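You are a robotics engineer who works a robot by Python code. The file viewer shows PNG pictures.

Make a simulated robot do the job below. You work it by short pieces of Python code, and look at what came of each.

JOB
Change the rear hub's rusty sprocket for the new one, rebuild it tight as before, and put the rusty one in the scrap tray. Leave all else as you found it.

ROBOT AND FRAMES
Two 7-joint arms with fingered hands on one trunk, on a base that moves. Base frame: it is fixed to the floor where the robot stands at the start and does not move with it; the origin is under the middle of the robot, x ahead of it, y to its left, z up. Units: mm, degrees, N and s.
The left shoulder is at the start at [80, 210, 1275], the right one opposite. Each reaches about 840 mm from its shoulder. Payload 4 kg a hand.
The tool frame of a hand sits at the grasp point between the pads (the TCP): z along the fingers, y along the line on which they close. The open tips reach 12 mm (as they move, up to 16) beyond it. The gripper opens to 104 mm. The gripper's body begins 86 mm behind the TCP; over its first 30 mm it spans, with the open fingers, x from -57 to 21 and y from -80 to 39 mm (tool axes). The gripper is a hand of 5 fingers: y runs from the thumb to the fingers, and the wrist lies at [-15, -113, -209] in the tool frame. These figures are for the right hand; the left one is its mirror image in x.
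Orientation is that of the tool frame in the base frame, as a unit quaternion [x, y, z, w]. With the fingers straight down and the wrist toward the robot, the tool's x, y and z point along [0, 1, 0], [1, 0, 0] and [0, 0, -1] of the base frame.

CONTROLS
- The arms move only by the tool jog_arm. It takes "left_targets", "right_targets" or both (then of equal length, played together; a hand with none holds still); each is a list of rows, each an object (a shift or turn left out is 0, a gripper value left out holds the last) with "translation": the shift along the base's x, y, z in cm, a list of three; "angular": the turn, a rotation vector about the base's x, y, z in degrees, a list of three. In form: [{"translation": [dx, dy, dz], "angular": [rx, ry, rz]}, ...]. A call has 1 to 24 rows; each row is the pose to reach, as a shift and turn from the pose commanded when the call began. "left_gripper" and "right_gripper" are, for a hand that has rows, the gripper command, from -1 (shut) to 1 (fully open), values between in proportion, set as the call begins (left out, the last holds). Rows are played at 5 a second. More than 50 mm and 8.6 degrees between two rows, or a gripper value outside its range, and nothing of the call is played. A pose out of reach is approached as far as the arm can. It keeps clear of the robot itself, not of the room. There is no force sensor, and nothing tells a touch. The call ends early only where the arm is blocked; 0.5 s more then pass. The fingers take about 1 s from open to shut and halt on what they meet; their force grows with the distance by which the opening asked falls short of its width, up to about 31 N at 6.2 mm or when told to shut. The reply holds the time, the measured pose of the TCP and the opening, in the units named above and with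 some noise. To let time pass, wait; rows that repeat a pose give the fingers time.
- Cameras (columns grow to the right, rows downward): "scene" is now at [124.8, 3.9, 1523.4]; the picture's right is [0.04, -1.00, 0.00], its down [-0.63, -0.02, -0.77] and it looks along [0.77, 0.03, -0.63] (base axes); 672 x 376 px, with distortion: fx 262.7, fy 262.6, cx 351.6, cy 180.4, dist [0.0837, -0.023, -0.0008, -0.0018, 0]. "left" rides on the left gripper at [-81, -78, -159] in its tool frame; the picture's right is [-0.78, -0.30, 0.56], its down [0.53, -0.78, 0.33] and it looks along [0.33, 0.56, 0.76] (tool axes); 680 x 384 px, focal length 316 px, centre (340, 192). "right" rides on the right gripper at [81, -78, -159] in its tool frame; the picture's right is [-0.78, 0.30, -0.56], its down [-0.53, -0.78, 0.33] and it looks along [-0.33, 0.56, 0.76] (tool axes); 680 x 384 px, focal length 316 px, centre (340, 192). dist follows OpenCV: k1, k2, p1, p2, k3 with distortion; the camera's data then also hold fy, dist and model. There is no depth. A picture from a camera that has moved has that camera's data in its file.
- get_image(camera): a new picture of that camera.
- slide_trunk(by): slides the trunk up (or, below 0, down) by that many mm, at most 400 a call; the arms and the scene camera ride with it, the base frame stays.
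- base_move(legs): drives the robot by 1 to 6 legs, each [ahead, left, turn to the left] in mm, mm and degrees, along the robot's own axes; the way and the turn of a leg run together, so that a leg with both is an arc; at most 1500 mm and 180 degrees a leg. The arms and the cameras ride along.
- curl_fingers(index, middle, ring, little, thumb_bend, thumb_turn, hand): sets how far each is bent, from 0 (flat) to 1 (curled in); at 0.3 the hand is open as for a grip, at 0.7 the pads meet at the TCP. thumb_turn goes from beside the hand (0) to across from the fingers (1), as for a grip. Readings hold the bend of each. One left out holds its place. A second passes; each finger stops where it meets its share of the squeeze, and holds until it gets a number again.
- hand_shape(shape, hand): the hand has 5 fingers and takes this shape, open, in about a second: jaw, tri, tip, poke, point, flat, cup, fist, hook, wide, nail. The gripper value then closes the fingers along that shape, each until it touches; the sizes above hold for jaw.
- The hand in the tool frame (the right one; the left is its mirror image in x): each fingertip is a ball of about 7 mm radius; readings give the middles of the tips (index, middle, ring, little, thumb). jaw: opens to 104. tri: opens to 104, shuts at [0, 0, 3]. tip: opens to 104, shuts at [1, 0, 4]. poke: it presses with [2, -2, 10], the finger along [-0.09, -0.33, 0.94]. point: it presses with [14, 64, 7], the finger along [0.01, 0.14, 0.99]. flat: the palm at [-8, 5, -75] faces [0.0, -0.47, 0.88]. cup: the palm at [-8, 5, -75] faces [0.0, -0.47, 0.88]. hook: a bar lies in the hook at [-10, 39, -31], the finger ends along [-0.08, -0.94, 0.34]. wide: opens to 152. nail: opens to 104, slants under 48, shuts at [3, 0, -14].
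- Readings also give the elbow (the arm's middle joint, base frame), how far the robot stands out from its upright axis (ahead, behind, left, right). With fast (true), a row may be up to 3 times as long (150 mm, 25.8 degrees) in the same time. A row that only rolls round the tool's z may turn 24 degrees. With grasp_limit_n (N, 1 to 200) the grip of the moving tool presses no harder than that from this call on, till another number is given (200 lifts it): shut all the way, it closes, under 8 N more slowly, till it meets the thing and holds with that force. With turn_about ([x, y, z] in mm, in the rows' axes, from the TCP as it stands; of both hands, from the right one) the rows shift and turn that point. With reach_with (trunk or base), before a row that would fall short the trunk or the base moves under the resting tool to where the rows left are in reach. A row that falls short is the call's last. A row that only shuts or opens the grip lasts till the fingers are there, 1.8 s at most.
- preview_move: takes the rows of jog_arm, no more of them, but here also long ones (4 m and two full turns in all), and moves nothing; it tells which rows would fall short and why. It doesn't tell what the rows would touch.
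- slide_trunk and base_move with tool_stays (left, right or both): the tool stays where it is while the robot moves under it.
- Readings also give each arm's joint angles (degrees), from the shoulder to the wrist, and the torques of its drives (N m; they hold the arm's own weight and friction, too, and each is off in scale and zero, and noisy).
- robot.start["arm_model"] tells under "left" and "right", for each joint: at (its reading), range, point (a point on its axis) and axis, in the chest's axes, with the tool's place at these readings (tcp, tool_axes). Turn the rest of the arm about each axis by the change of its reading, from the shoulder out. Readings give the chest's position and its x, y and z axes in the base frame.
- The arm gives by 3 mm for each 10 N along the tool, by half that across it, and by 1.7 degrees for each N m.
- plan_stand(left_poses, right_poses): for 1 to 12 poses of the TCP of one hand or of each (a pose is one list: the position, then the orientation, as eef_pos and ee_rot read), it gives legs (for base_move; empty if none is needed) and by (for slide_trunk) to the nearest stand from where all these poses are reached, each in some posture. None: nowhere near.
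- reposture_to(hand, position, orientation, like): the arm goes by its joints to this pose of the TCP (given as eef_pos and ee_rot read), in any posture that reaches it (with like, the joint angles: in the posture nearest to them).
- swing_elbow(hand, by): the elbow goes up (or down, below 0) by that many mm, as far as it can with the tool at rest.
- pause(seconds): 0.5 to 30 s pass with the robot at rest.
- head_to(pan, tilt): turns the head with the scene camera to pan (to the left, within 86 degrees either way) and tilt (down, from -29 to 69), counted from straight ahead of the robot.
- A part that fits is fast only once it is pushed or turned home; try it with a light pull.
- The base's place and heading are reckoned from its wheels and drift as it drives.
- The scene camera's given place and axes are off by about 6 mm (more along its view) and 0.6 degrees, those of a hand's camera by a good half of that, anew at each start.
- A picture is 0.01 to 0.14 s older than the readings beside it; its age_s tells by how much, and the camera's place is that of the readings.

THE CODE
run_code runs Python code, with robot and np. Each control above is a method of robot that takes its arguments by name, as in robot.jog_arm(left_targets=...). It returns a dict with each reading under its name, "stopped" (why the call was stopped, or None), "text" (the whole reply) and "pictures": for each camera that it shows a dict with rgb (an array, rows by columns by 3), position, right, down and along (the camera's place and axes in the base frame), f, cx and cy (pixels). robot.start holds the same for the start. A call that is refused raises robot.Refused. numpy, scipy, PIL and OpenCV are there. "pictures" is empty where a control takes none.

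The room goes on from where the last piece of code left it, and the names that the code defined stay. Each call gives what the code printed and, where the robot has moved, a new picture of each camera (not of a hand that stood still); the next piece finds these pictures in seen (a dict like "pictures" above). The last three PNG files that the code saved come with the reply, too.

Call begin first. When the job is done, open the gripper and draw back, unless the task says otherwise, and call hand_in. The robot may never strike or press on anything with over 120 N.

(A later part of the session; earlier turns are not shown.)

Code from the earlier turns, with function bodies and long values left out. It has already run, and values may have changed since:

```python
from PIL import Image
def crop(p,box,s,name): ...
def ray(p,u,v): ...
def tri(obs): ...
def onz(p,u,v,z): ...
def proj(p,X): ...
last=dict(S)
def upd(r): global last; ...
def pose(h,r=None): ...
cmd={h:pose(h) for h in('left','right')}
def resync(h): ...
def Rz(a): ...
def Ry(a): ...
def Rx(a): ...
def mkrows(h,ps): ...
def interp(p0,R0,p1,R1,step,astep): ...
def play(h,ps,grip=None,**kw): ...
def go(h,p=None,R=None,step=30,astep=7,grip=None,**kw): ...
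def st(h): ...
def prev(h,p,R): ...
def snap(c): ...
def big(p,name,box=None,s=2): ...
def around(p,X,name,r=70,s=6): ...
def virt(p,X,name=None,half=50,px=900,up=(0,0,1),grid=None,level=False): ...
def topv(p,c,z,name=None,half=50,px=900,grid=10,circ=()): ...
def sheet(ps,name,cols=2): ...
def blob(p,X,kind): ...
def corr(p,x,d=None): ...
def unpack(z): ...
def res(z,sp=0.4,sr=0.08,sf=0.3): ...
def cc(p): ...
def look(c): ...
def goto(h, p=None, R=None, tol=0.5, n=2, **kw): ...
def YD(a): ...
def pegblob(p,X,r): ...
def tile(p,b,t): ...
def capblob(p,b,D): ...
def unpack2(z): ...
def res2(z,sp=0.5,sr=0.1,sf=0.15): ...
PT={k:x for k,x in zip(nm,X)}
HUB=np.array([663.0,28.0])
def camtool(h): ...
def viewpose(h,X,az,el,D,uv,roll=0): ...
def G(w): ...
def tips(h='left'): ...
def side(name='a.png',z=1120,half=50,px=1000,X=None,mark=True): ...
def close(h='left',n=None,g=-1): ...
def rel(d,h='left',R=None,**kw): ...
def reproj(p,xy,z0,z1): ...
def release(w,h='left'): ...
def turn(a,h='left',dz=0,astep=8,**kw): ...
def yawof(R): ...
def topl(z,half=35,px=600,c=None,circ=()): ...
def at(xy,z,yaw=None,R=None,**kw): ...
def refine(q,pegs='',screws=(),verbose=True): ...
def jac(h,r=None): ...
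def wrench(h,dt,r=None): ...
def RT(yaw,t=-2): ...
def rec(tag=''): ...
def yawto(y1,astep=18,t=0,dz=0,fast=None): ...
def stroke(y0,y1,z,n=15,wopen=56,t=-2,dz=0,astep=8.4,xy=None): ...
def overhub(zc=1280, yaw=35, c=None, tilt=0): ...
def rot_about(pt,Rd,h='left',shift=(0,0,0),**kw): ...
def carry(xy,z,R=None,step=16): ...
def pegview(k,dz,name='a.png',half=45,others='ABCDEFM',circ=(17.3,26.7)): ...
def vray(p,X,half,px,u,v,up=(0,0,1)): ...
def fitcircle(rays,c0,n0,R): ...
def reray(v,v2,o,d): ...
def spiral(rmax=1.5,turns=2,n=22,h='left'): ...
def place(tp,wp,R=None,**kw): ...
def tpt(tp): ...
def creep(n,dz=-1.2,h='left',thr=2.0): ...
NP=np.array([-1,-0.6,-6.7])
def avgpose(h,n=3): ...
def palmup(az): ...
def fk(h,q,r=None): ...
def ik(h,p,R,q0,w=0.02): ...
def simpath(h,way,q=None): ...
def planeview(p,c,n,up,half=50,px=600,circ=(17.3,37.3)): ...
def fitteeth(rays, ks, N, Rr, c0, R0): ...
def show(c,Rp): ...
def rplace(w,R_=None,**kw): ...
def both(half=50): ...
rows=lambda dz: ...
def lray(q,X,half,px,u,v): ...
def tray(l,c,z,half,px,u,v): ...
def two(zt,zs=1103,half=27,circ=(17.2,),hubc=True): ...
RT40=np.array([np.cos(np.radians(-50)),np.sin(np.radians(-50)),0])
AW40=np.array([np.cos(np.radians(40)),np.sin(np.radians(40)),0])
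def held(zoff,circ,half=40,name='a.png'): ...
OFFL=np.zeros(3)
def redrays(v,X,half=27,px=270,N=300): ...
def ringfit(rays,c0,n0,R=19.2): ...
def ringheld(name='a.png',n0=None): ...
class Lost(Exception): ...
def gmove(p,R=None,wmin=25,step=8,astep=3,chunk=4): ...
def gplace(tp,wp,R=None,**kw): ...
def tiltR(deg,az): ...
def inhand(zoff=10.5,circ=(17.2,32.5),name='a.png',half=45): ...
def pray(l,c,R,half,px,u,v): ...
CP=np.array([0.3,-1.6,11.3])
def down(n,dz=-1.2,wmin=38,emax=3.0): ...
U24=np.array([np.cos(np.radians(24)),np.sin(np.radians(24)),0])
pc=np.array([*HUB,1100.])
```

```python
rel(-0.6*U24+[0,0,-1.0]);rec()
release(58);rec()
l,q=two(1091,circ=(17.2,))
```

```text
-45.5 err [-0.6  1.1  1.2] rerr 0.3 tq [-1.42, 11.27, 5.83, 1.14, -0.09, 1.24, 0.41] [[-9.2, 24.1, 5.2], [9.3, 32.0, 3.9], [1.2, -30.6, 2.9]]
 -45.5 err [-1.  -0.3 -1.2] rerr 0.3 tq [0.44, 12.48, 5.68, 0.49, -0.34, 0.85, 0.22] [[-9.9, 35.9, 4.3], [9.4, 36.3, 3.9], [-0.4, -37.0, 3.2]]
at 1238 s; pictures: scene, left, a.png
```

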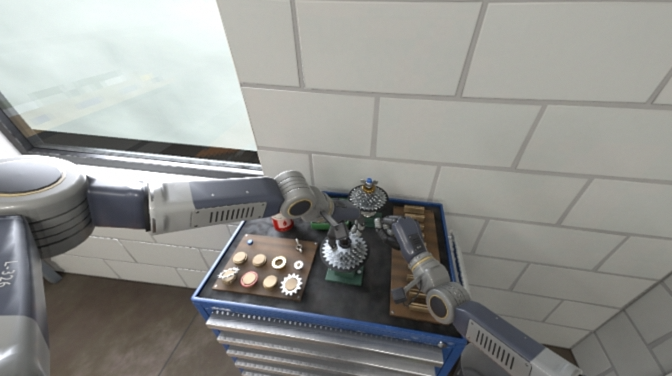

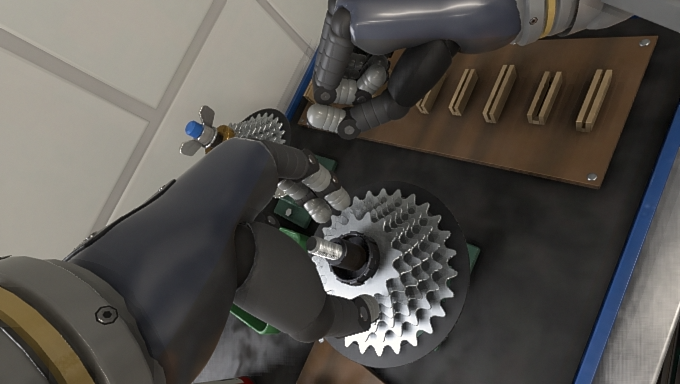

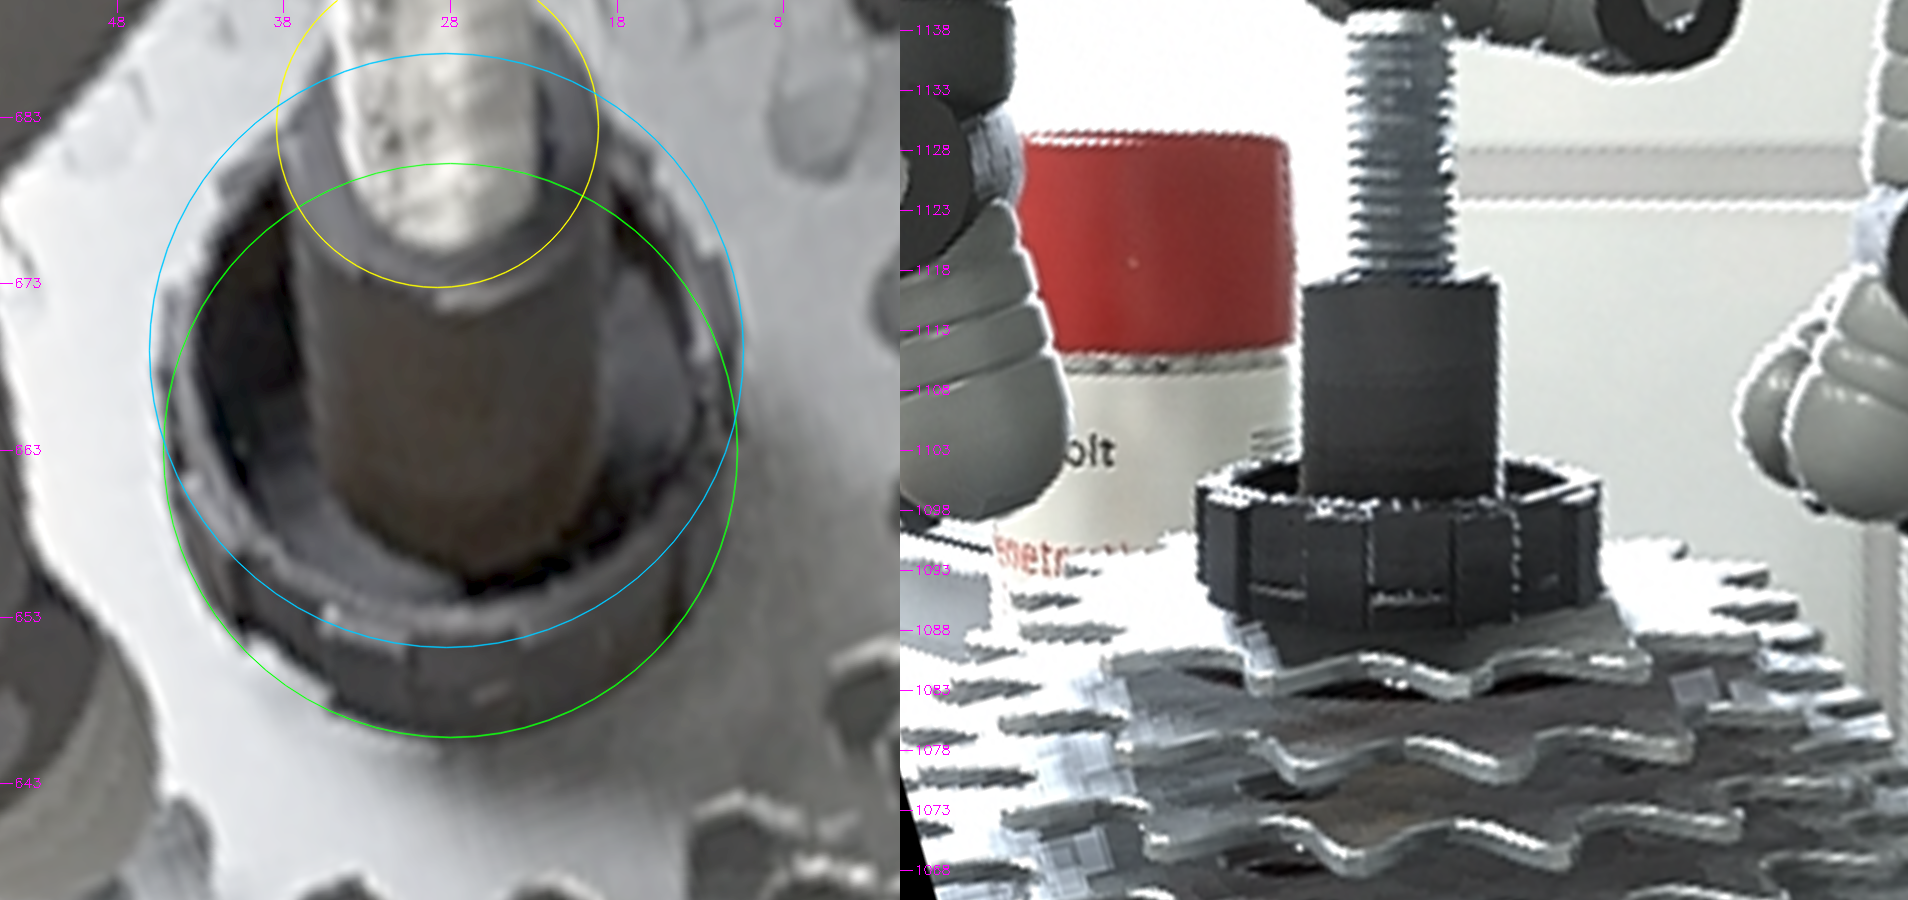

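```python
rel([0,0,15],step=5);rel([0,0,55],step=15)
at((650,150),1180,R=YD(-40),step=25)
upd(robot.hand_shape(shape='nail',hand='left'));release(50)
D_=np.array([624.8,282.7,977.9]);Rn=YD(-35)*Ry(-16)
place(NP,[628,270,1100],Rn,step=25)
place(NP,D_+[0,0,40],Rn,step=15);place(NP,D_+[0,0,12],Rn,step=7);rec();print(tpt(NP))
l=look('left');c_,n_=ringfit(redrays(l,D_),D_,[0,0,1])
Image.fromarray(np.hstack([topv(l,D_[:2],979.4,half=45,px=900,circ=(17.3,21)),virt(l,D_,half=65,px=900)])).save('a.png')
```

```text
-35.0 err [-0.6 -0.1  0.2] rerr 0.0 tq [0.73, 11.14, 4.99, 2.57, 0.37, 0.29, 0.18] [[-1.2, 32.2, -13.9], [9.2, -3.7, -46.5], [0.4, -32.0, -14.5]]
[624.2 282.5 990.1]
centre [624.2 283.1 981.1] tilt 2.3 downhill az -69.0 rms 1.2
at 1250 s; pictures: scene, left, a.png
```

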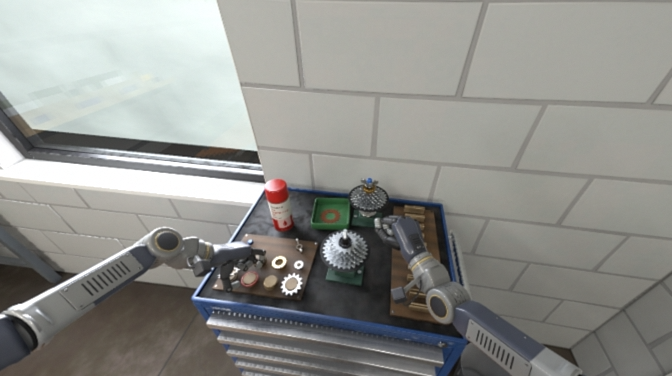

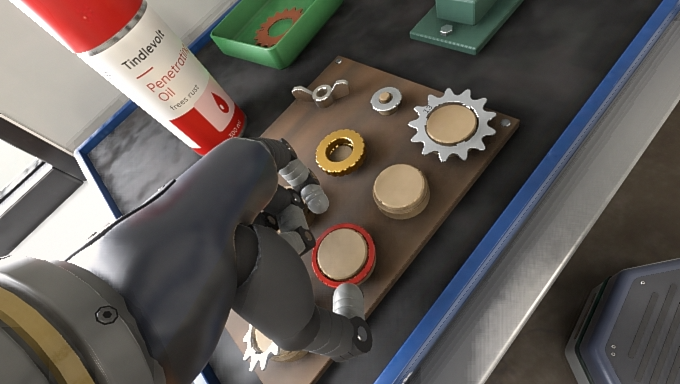

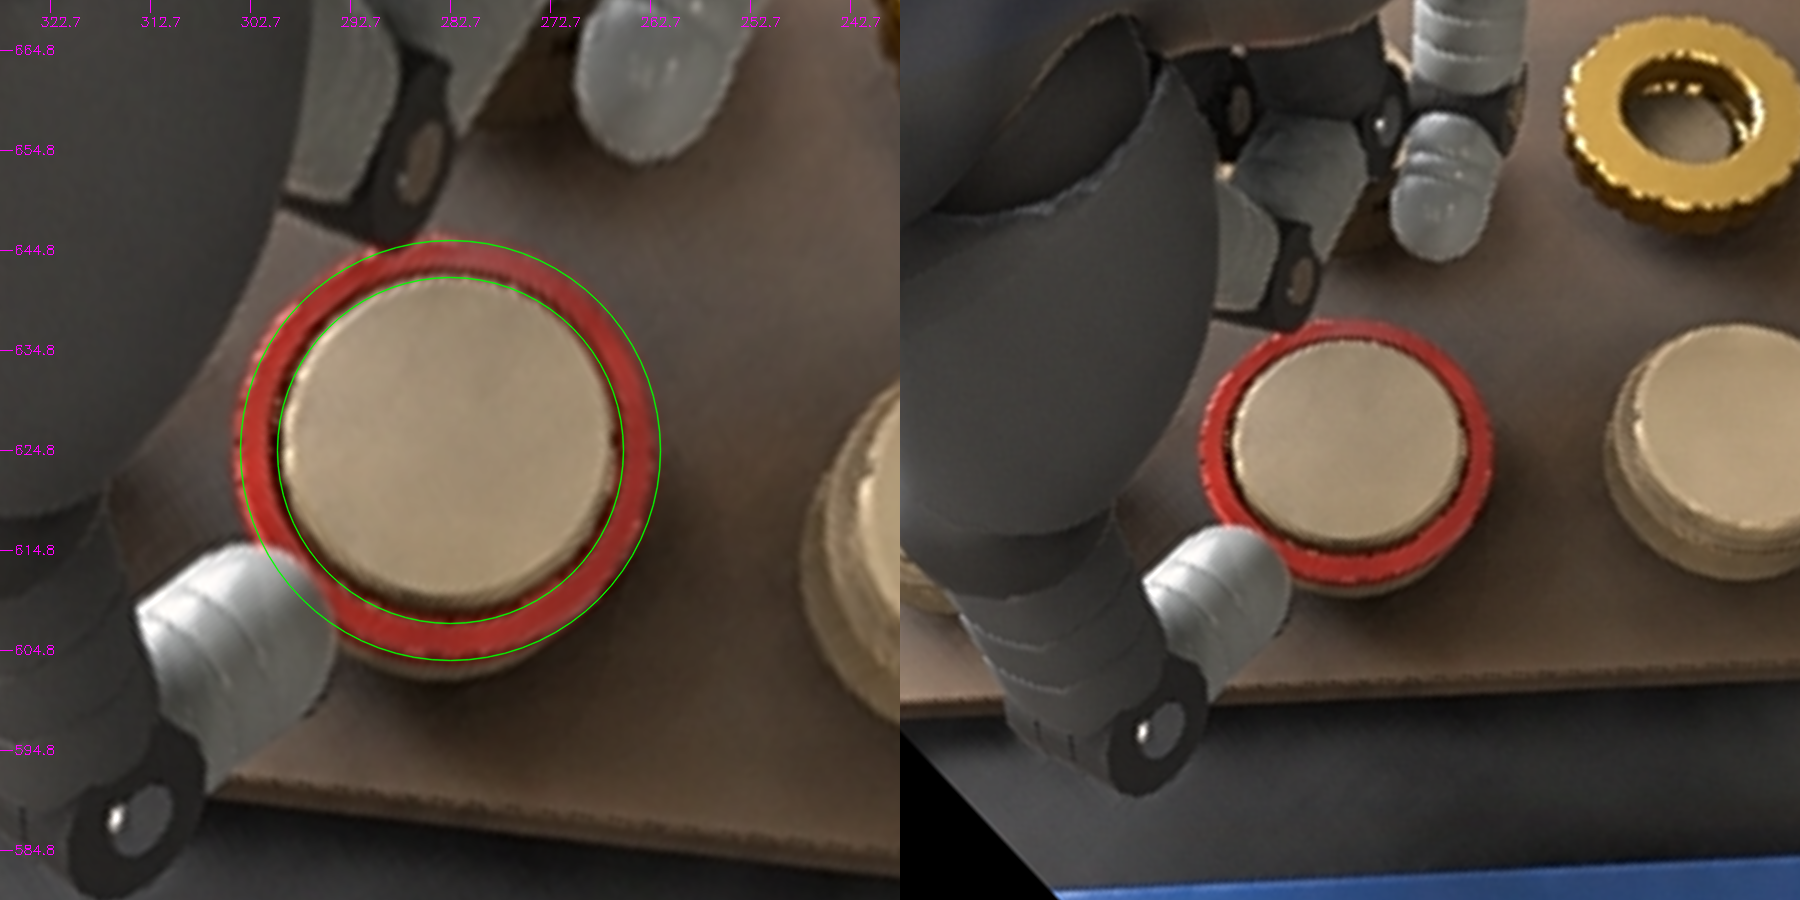

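```python
rel([0.6,0.5,-12.8],step=3.5);rec();print(tpt(NP))
close('left',5)
ringheld('b.png')
gmove(cmd['left'][0]-OFFL+[0,0,10],step=2.5,wmin=28);rec();ringheld(None)
for d in ([0,-8,0],[0,8,0],[8,0,0],[-8,0,0],[0,0,8],[0,0,-8]):
    gmove(cmd['left'][0]-OFFL+d,wmin=28)
upd(robot.pause(seconds=4));rec()
c,n=ringheld('a.png')
```

```text
-35.0 err [-0.2 -0.9  0.6] rerr 0.0 tq [0.04, 11.65, 5.23, 3.37, 0.34, 0.39, 0.29] [[-1.2, 32.2, -13.9], [9.2, -3.7, -46.5], [0.4, -32.0, -14.5]]
[625.2 282.2 977.7]
closed w 35.2 tips [[-1.7, 23.4, -13.8], [9.0, -2.9, -56.9]] [-1.9, -26.6, -13.9]
centre [621.9 282.4 981.5] tilt 1.6 downhill az 35.0 rms 1.05
in tool [-3.8 -5.1 -8.5] [-0.24  0.01 -0.97]
 -35.0 err [-1.7 -1.   0. ] rerr 0.0 tq [0.4, 11.82, 4.67, 3.28, 0.26, 0.49, 0.26] [[-2.4, 23.8, -13.7], [9.0, -2.9, -56.9], [-1.9, -26.6, -13.9]]
centre [623.8 280.3 985.4] tilt 3.8 downhill az 33.0 rms 1.29
in tool [-2.   0.6 -4.7] [-0.21  0.02 -0.98]
 -35.0 err [ 0.   1.3 -0.6] rerr 0.0 tq [0.44, 11.33, 4.94, 3.14, 0.32, 0.38, 0.26] [[-2.4, 23.8, -13.7], [9.0, -2.9, -56.9], [-1.9, -26.6, -13.9]]
centre [623.2 281.4 987.7] tilt 6.5 downhill az 52.0 rms 1.24
in tool [-4.9 -0.6 -6.8] [-0.16  0.01 -0.99]
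at 1263 s; pictures: scene, left, b.png, a.png
```

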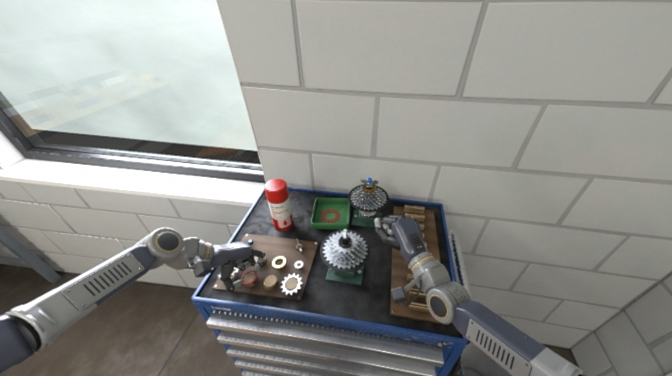

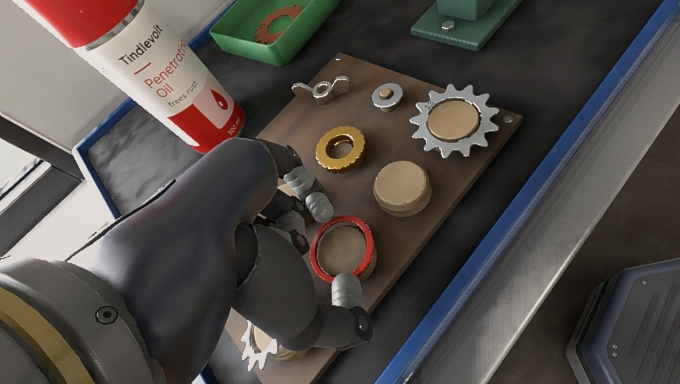

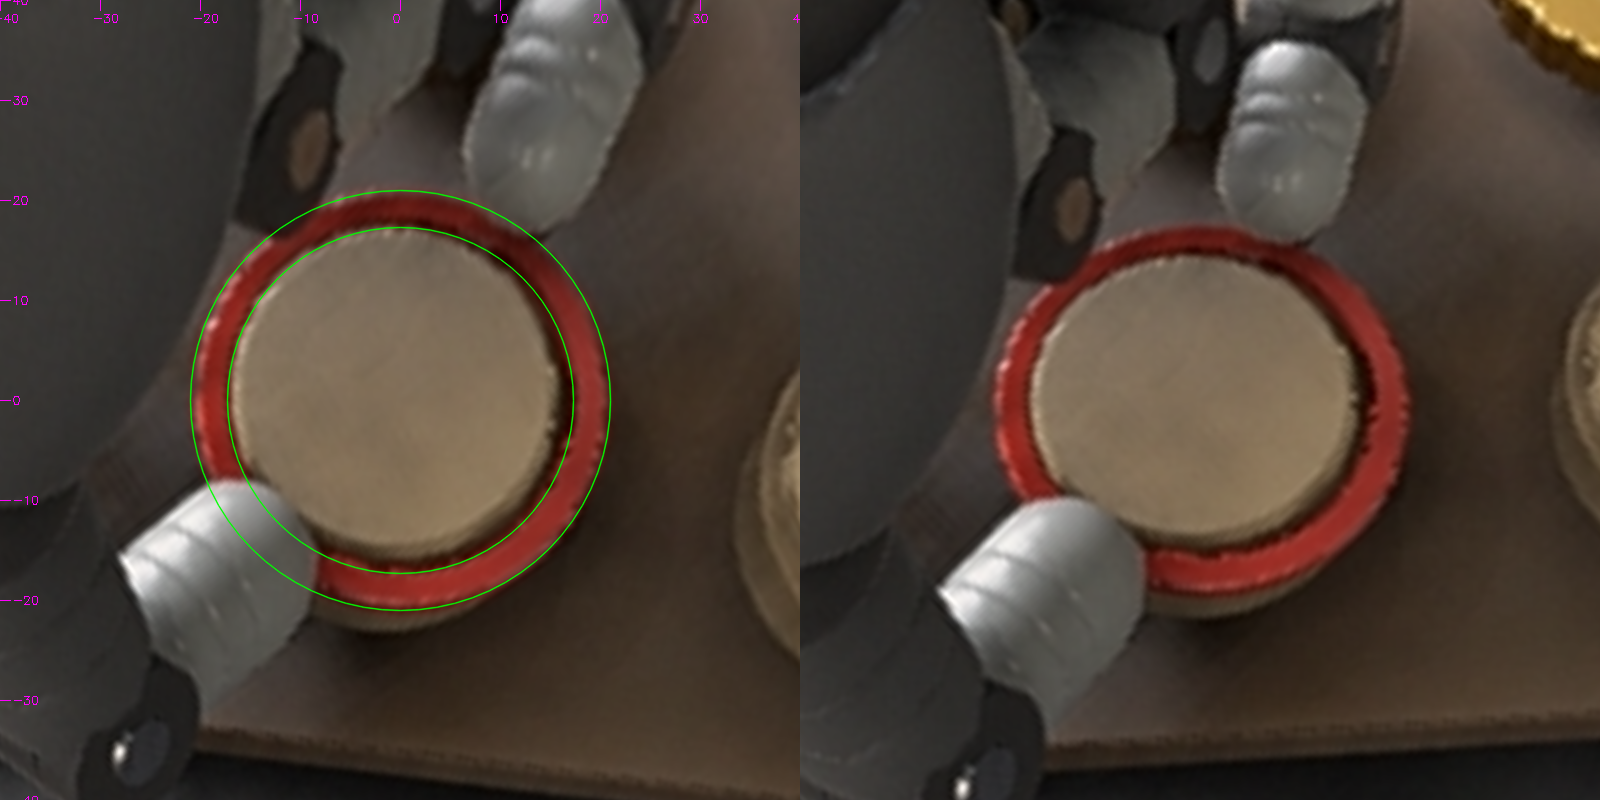

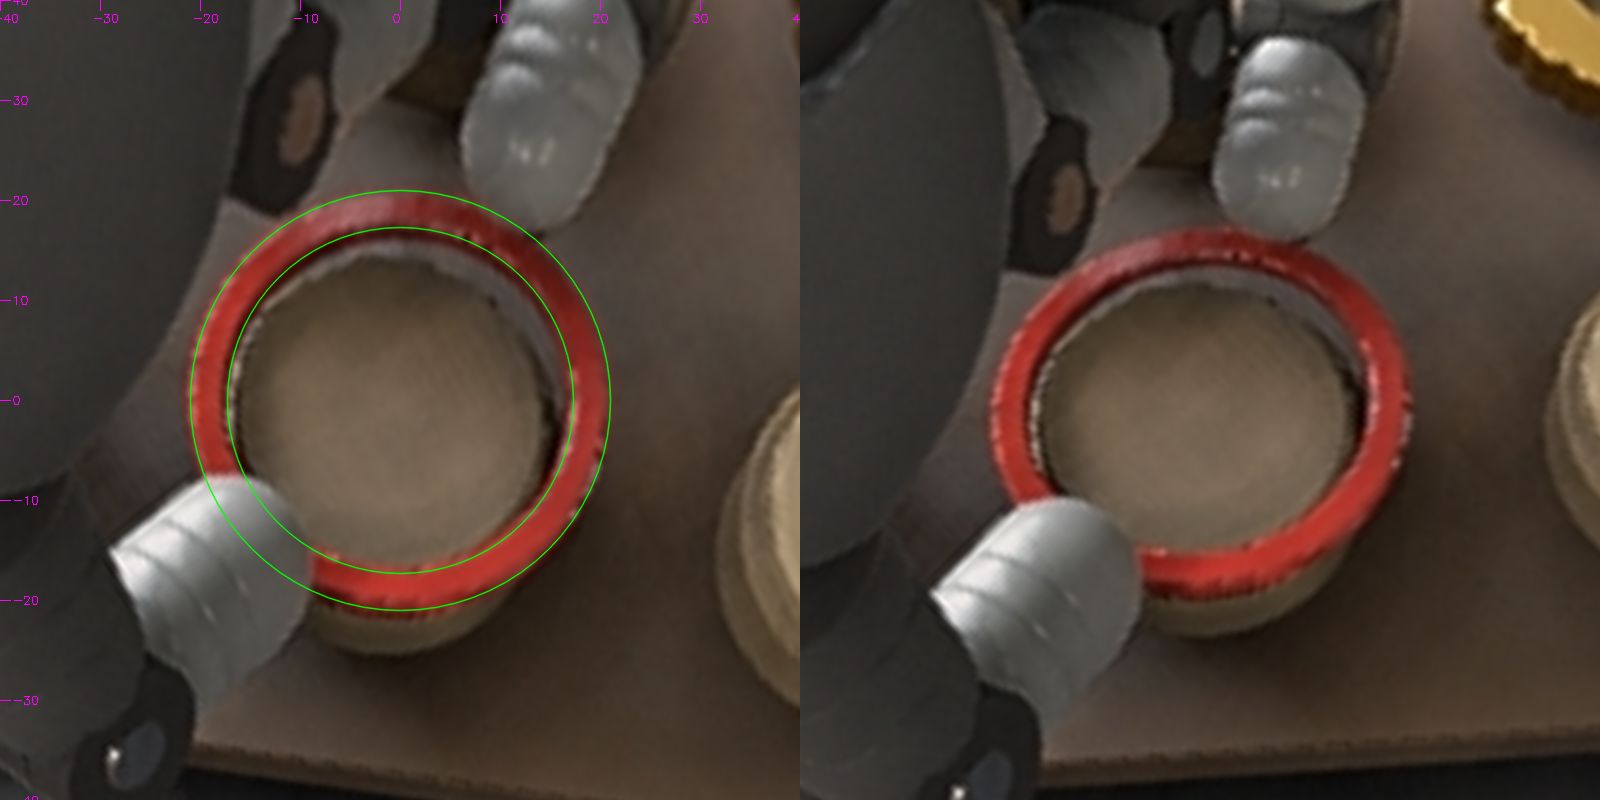

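```python
ims=[look('left')['rgb'][200:300,295:395]]
for k in range(2):
    for d in ([0,-8,0],[0,8,0],[8,0,0],[-8,0,0],[0,0,8],[0,0,-8]):
        gmove(cmd['left'][0]-OFFL+d,wmin=28)
    upd(robot.pause(seconds=4));rec();ims.append(look('left')['rgb'][200:300,295:395]);ringheld(None)
Image.fromarray(np.hstack(ims)).resize((1950,650),Image.BICUBIC).save('a.png')
```

```text
-35.0 err [-1.3 -0.4 -0.2] rerr 0.1 tq [0.29, 11.57, 5.04, 2.8, 0.33, 0.4, 0.27] [[-2.4, 23.8, -13.7], [9.0, -2.9, -56.9], [-1.9, -26.6, -13.9]]
centre [623.1 281.4 987. ] tilt 6.4 downhill az 54.0 rms 1.32
in tool [-2.7 -0.6 -6.3] [-0.16 -0.   -0.99]
 -35.0 err [0.6 0.3 0.8] rerr 0.2 tq [-0.05, 11.78, 5.1, 3.02, 0.36, 0.4, 0.23] [[-1.9, 25.6, -13.1], [9.0, -2.9, -56.9], [-0.5, -27.3, -15.6]]
centre [622.  281.9 988.4] tilt 6.3 downhill az 16.0 rms 1.32
in tool [-4.5 -3.  -6.2] [-0.18  0.07 -0.98]
at 1278 s; pictures: scene, a.png
```

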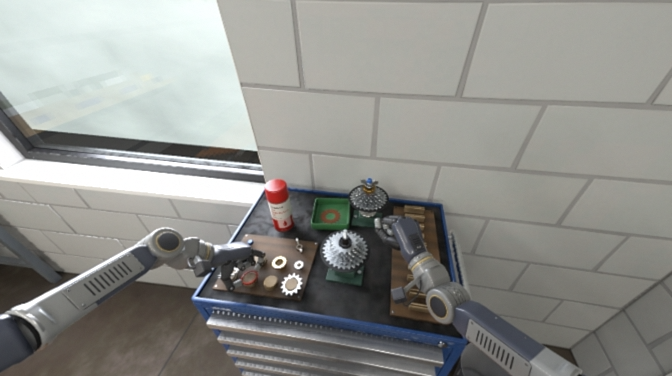

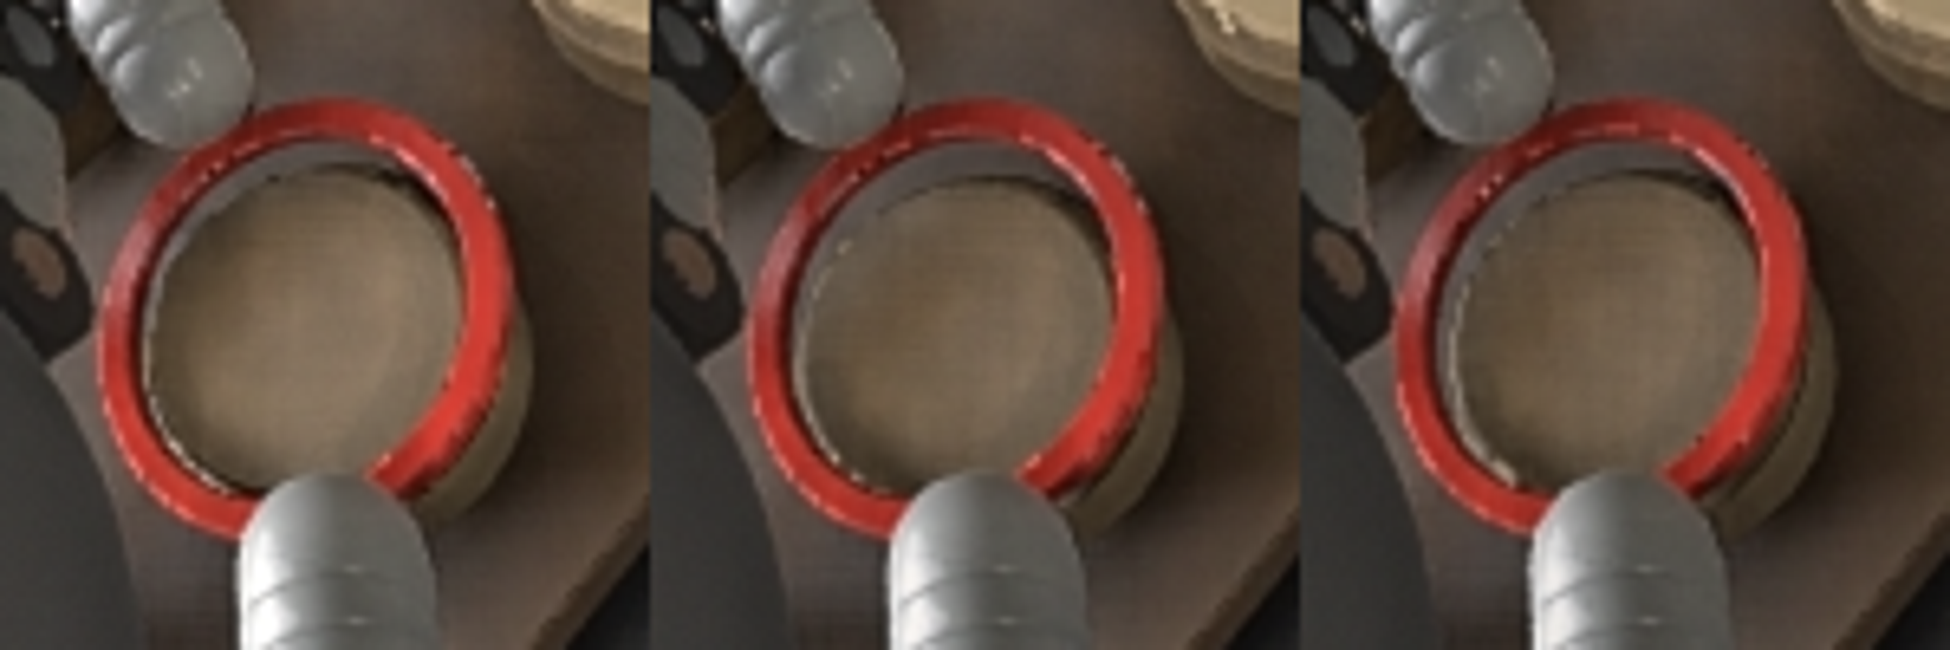

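```python
CP=np.array([-3.0,-1.2,-7.0]);RS=YD(-50)*Ry(-13)*Rx(2)
gplace(CP,[630,270,1030],step=7,chunk=6,wmin=28)
gplace(CP,[650,170,1152],RS,step=10,chunk=6,wmin=28)
gplace(CP,[*HUB,1152],step=10,chunk=6,wmin=28);rec()
c,n=ringheld(None)
if np.linalg.norm(c[:2]-HUB)<5:
    for z in (1135,1122,1114,1108,1105):
        gplace(CP,[*HUB,z],step=4,wmin=28);rec()
        if abs((pose('left')[0]-cmd['left'][0]+OFFL)[2])>3: break
c,n=ringheld(None)
l,q=two(c[2]+1.5,circ=(17.3,21))
```

```text
-50.5 err [ 0.1 -0.3  0.1] rerr 0.2 tq [0.41, 12.54, 5.82, 0.71, 0.04, 0.76, 0.32] [[-2.1, 24.9, -12.9], [9.5, -4.7, -53.7], [-1.5, -27.3, -15.5]]
centre [ 663.3   27.9 1150.6] tilt 5.2 downhill az -13.0 rms 1.33
in tool [-2.3 -1.2 -5.6] [-0.17  0.04 -0.99]
 -50.5 err [0.9 1.3 0.5] rerr 0.2 tq [0.46, 12.77, 5.3, 1.23, 0.07, 0.79, 0.31] [[-2.1, 24.9, -12.9], [9.5, -4.7, -53.7], [-1.5, -27.3, -15.5]]
 -50.5 err [-1.6  1.1 -0.3] rerr 0.2 tq [0.97, 13.0, 5.33, 1.59, -0.01, 0.82, 0.3] [[-2.2, 24.1, -13.9], [9.5, -4.7, -53.7], [-2.0, -27.0, -14.2]]
 -50.5 err [-0.  -0.   0.8] rerr 0.2 tq [0.1, 13.29, 5.81, 1.41, 0.04, 0.78, 0.27] [[-2.2, 24.1, -13.9], [9.5, -4.7, -53.7], [-2.0, -27.0, -14.2]]
 -50.5 err [-1.1  0.4  1.4] rerr 0.2 tq [0.92, 12.89, 5.58, 1.35, -0.04, 0.77, 0.28] [[-2.2, 24.1, -13.9], [9.5, -4.7, -53.7], [-2.0, -27.0, -14.2]]
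 -50.5 err [-0.8  0.7  0.9] rerr 0.2 tq [0.19, 12.6, 5.89, 1.34, 0.08, 0.67, 0.17] [[-2.2, 24.1, -13.9], [9.5, -4.7, -53.7], [-2.0, -27.0, -14.2]]
centre [ 662.5   27.9 1104.9] tilt 4.8 downhill az -7.0 rms 1.05
in tool [-3.  -0.3 -6. ] [-0.16  0.03 -0.99]
at 1295 s; pictures: scene, left, a.png
```

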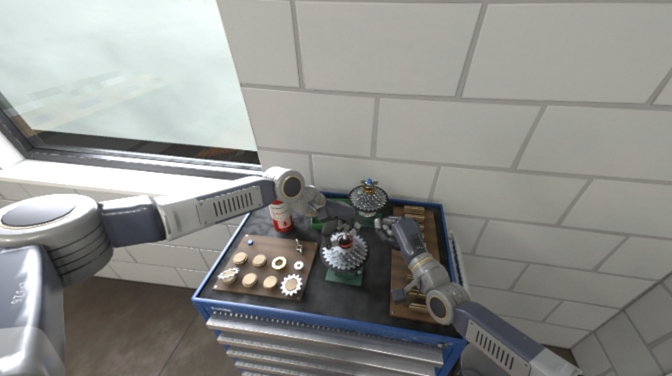

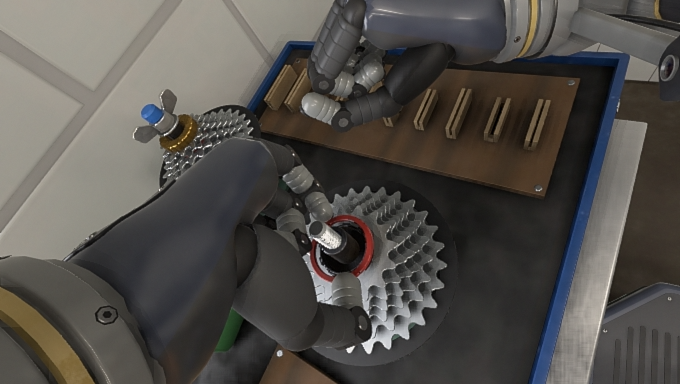

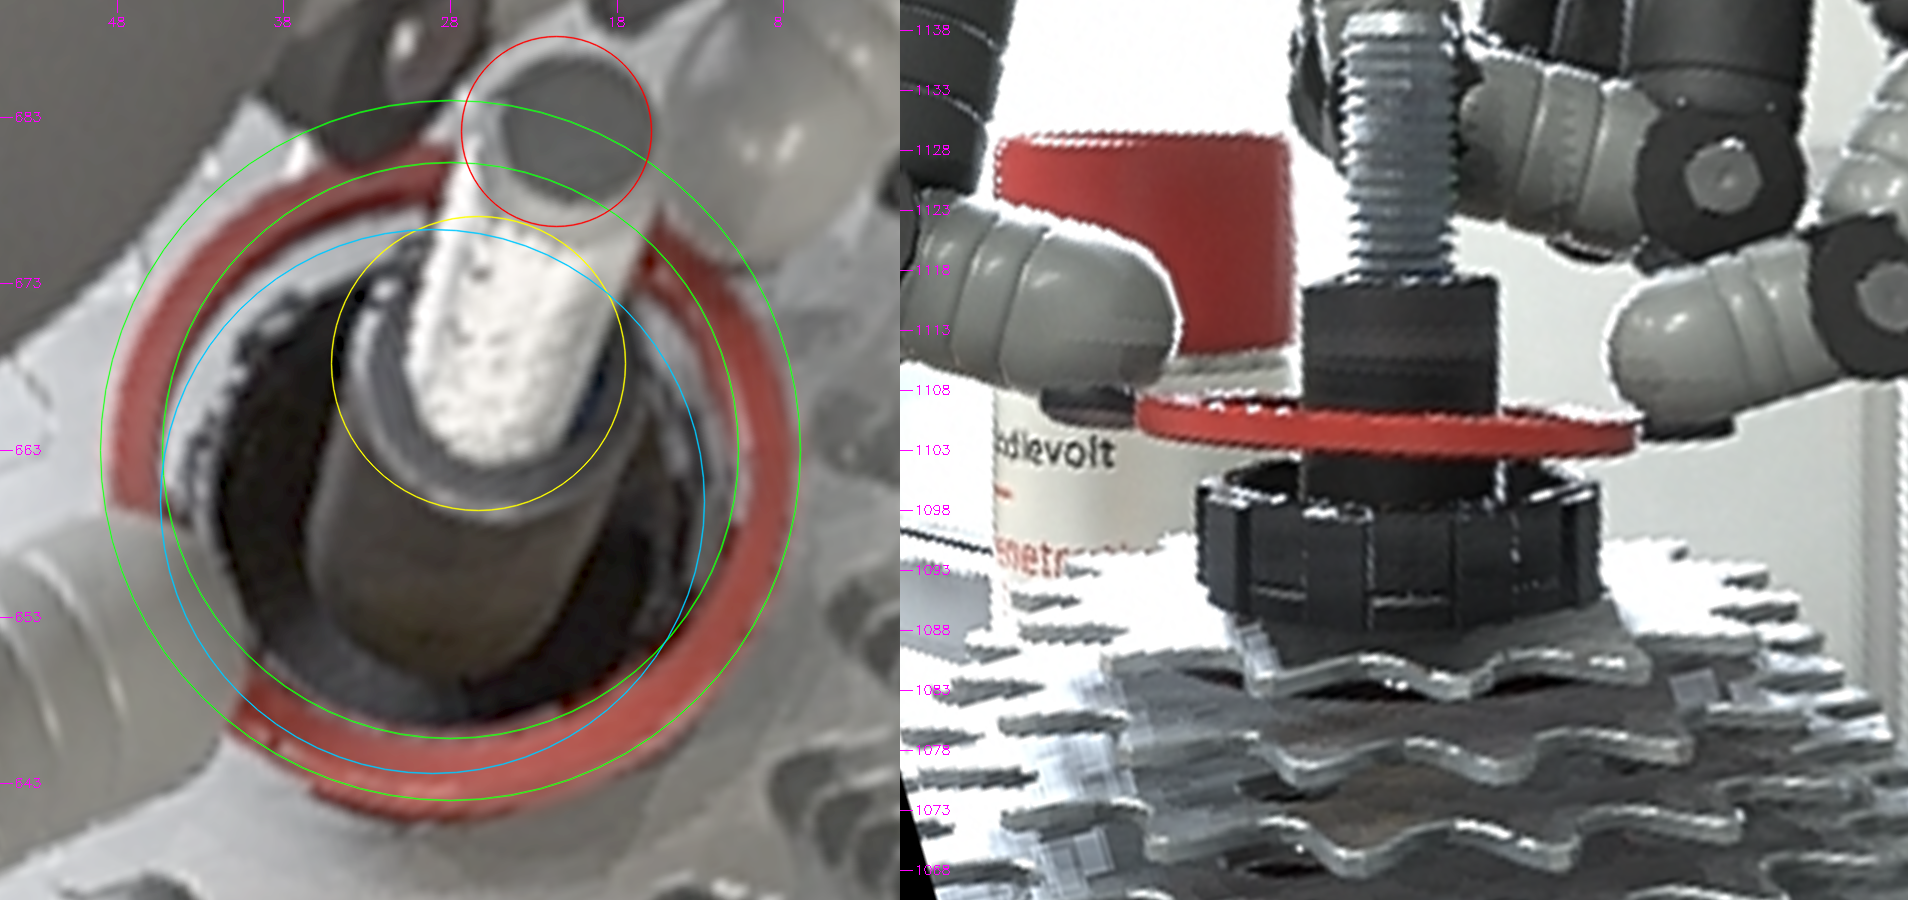

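```python
Tt,n_=tiltR(4.3,-5)
rot_about(np.array([*HUB,1105.]),Tt.inv(),shift=0.9*RT40-0.6*AW40,astep=2);rec()
down(6,dz=-1.3,wmin=28)
l,q=two(1099,circ=(17.3,21))
```

```text
-50.4 err [-1.3  1.2  0.8] rerr 0.0 tq [-0.5, 12.16, 5.64, 1.22, -0.01, 0.82, 0.19] [[-2.2, 24.1, -13.9], [9.5, -4.7, -53.7], [-2.0, -27.0, -14.2]]
 -50.4 err [-0.6  0.2  1.1] rerr 0.0 tq [0.0, 12.18, 6.0, 1.25, 0.05, 0.77, 0.2] [[-2.2, 24.1, -13.9], [9.5, -4.7, -53.7], [-2.0, -27.0, -14.2]]
 -50.4 err [-1.7 -0.3  1.5] rerr 0.0 tq [0.5, 12.47, 5.64, 1.62, -0.09, 0.88, 0.31] [[-2.2, 24.1, -13.9], [9.5, -4.7, -53.7], [-2.0, -27.0, -14.2]]
 -50.4 err [-0.4  0.3  0.6] rerr 0.0 tq [0.02, 12.11, 5.92, 1.27, -0.04, 0.87, 0.22] [[-2.2, 24.1, -13.9], [9.5, -4.7, -53.7], [-2.0, -27.0, -14.2]]
 -50.4 err [-0.4  0.7  1.2] rerr 0.0 tq [0.13, 12.19, 5.36, 1.62, -0.03, 0.76, 0.24] [[-2.2, 24.1, -13.9], [9.5, -4.7, -53.7], [-2.0, -27.0, -14.2]]
 -50.4 err [-0.   1.  -1.1] rerr 0.0 tq [0.84, 12.95, 5.41, 1.88, -0.08, 0.83, 0.28] [[-2.2, 24.1, -13.9], [9.5, -4.7, -53.7], [-2.0, -27.0, -14.2]]
 -50.4 err [-0.3  0.3  0.5] rerr 0.0 tq [-0.29, 11.57, 5.18, 2.06, 0.11, 0.62, 0.28] [[-2.3, 25.4, -13.7], [9.5, -4.7, -53.7], [-1.1, -26.5, -14.0]]
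at 1299 s; pictures: scene, left, a.png
```

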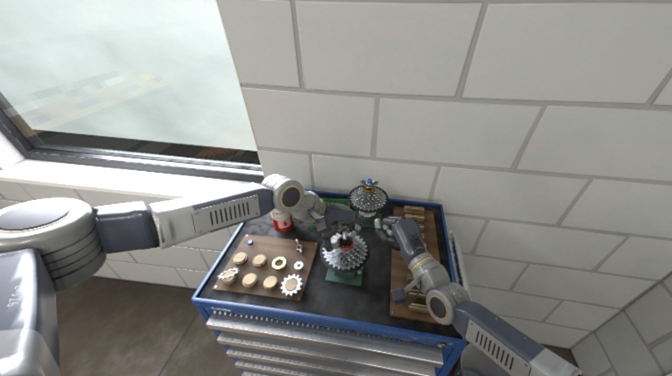

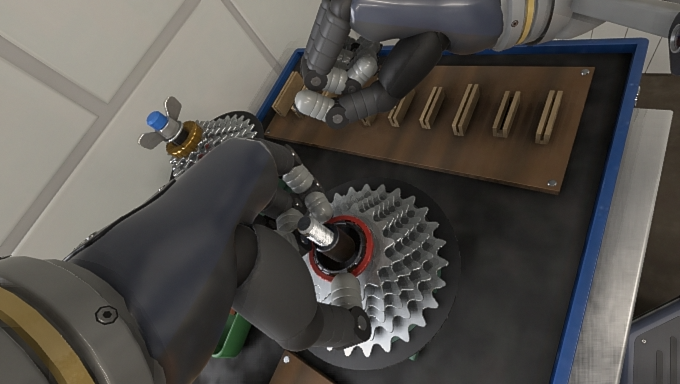

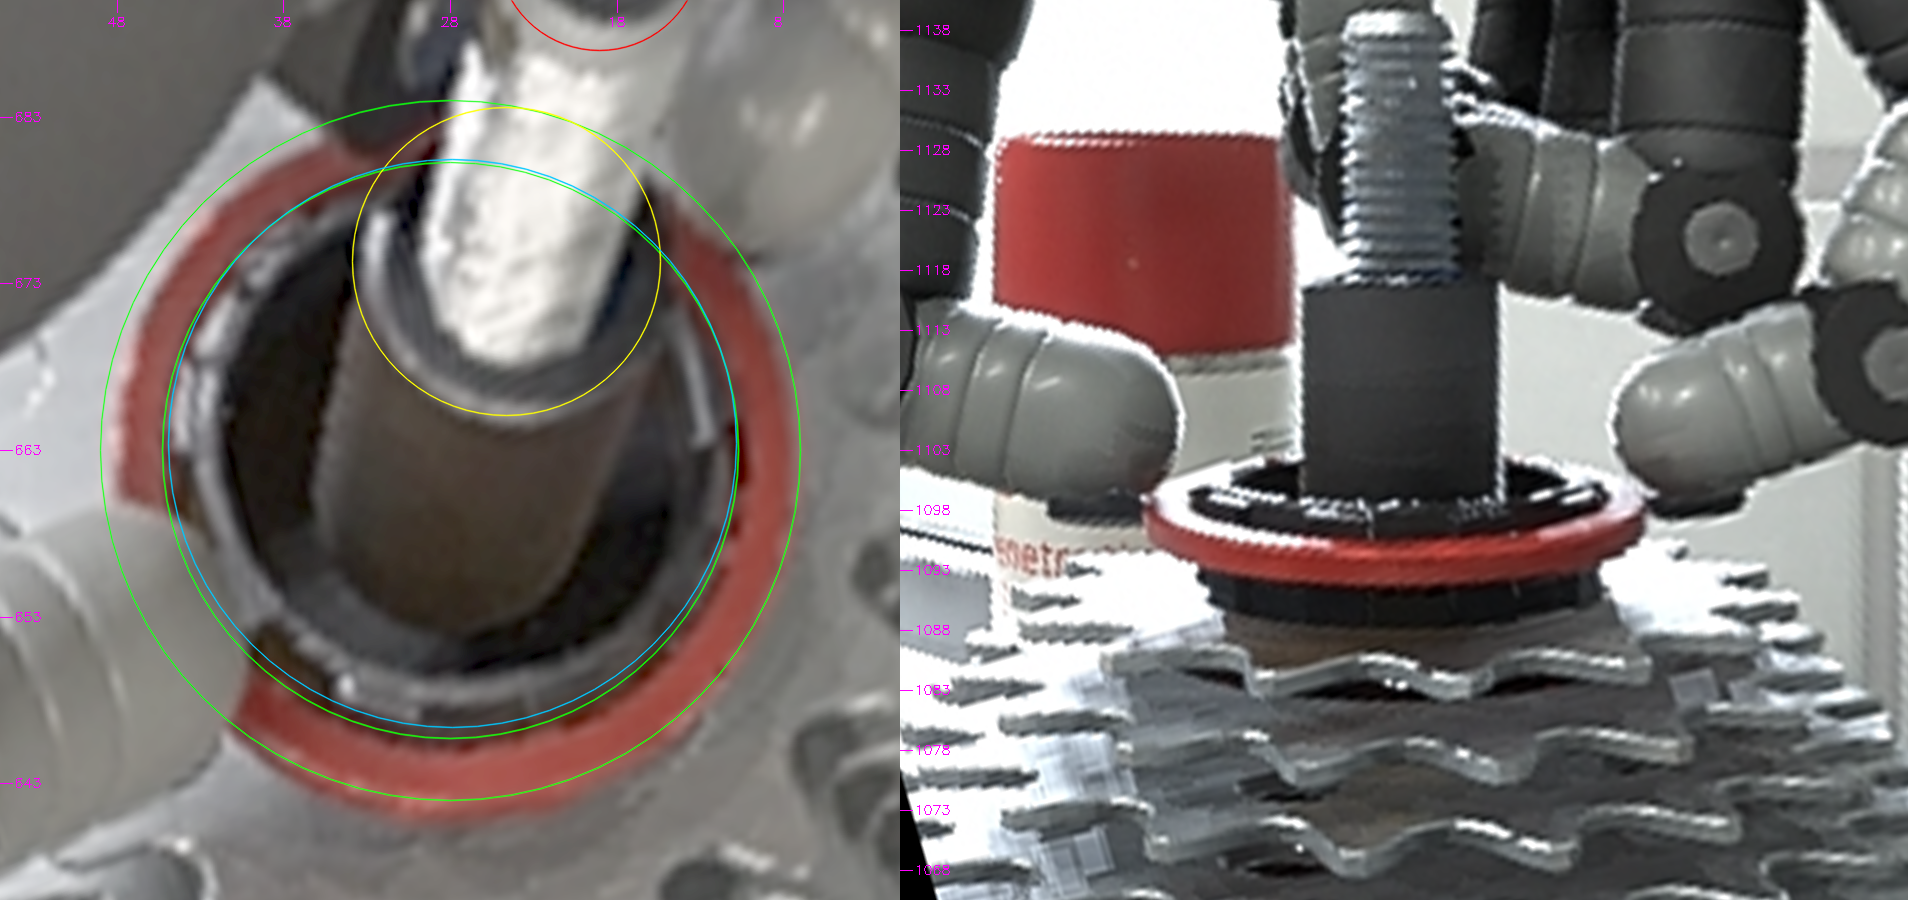

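```python
rel(0.6*AW40+[0,0,-1.0]);rec();down(1,dz=-1.2,wmin=28)
release(50);rec()
rel(1.5*AW40+[0,0,5],step=3);rel([0,0,20],step=6);rel([0,0,35],step=15)
l,q=two(1093.8,circ=(17.3,21))
```

```text
-50.4 err [-2.5  0.6  1.6] rerr 0.0 tq [-0.07, 12.01, 5.64, 1.54, 0.07, 0.76, 0.24] [[-2.3, 25.4, -13.7], [9.5, -4.7, -53.7], [-0.9, -26.8, -15.4]]
 -50.4 err [-1.1  0.   1.6] rerr 0.0 tq [0.0, 12.4, 5.49, 1.34, -0.04, 0.92, 0.2] [[-2.3, 25.4, -13.7], [9.5, -4.7, -53.7], [-0.9, -26.8, -15.4]]
 -50.4 err [-2.8 -0.5 -0. ] rerr 0.0 tq [0.11, 12.27, 5.4, 1.55, 0.06, 0.78, 0.25] [[-1.2, 32.3, -12.0], [9.1, -4.3, -46.1], [-0.5, -33.2, -13.1]]
at 1305 s; pictures: scene, left, a.png
```

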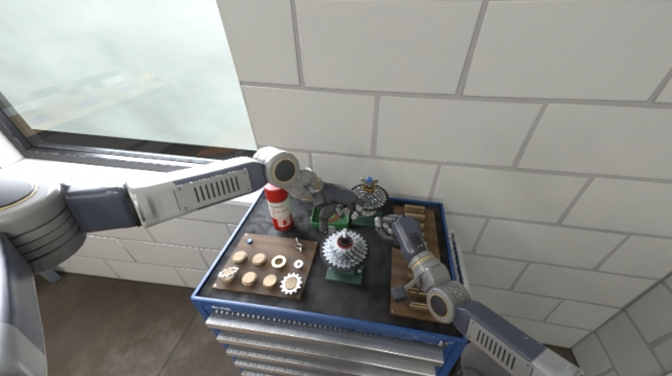

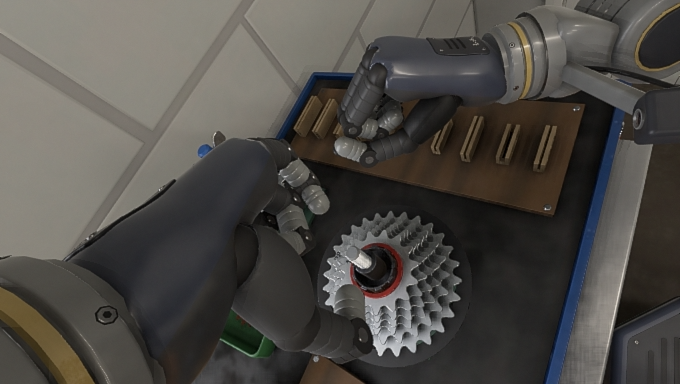

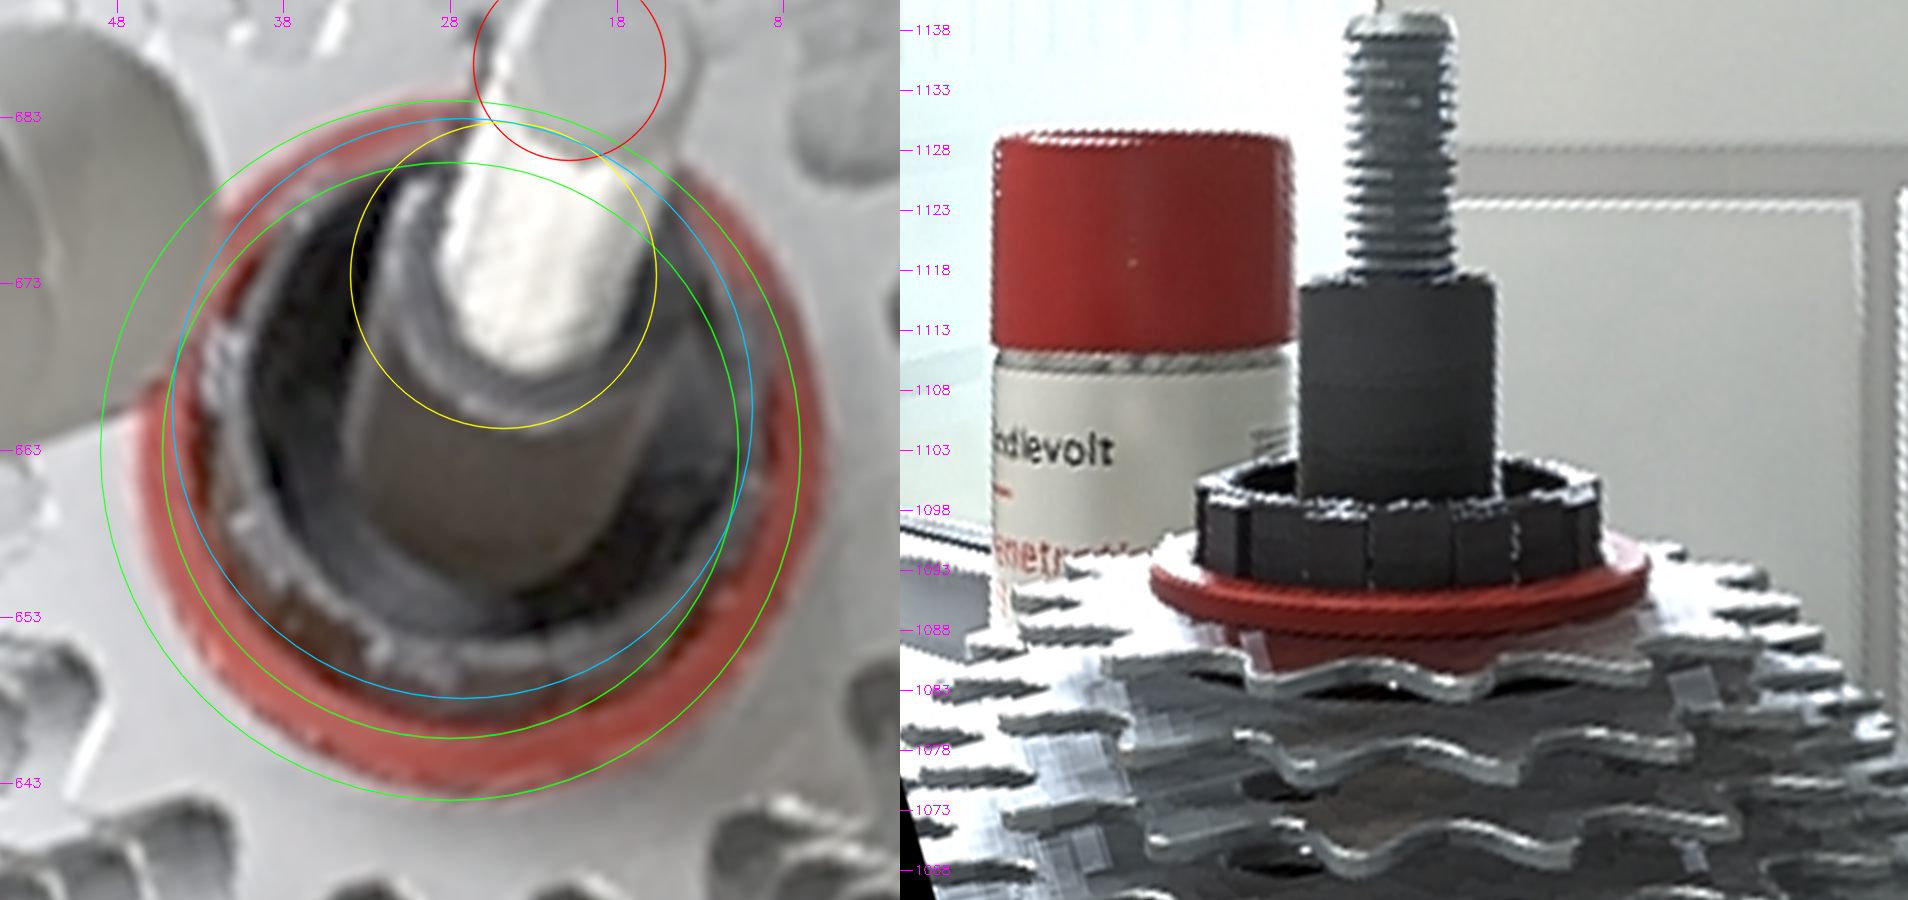

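```python
rel([0,0,25],step=15)
at((640,140),1180,R=YD(-48),step=25)
upd(robot.hand_shape(shape='tri',hand='left'))
F_=np.array(PT['F'])
at((610,185),1120,step=25,grip=G(52));at((600,178),1040,step=20);rec()
v1=look('left')
at((612,169),1012,R=YD(-40),step=15);v2=look('left')
Image.fromarray(np.hstack([topv(v,F_[:2],981,half=45,px=900,circ=(17.2,28.5)) for v in (v1,v2)])).save('a.png')
```

```text
-48.0 err [-0.1  1.4  0.5] rerr 0.2 tq [0.25, 10.94, 5.44, 2.34, -0.16, 0.81, 0.3] [[-8.0, 33.0, 4.5], [9.3, 33.2, 4.3], [0.0, -33.6, 3.4]]
at 1312 s; pictures: scene, left, a.png
```

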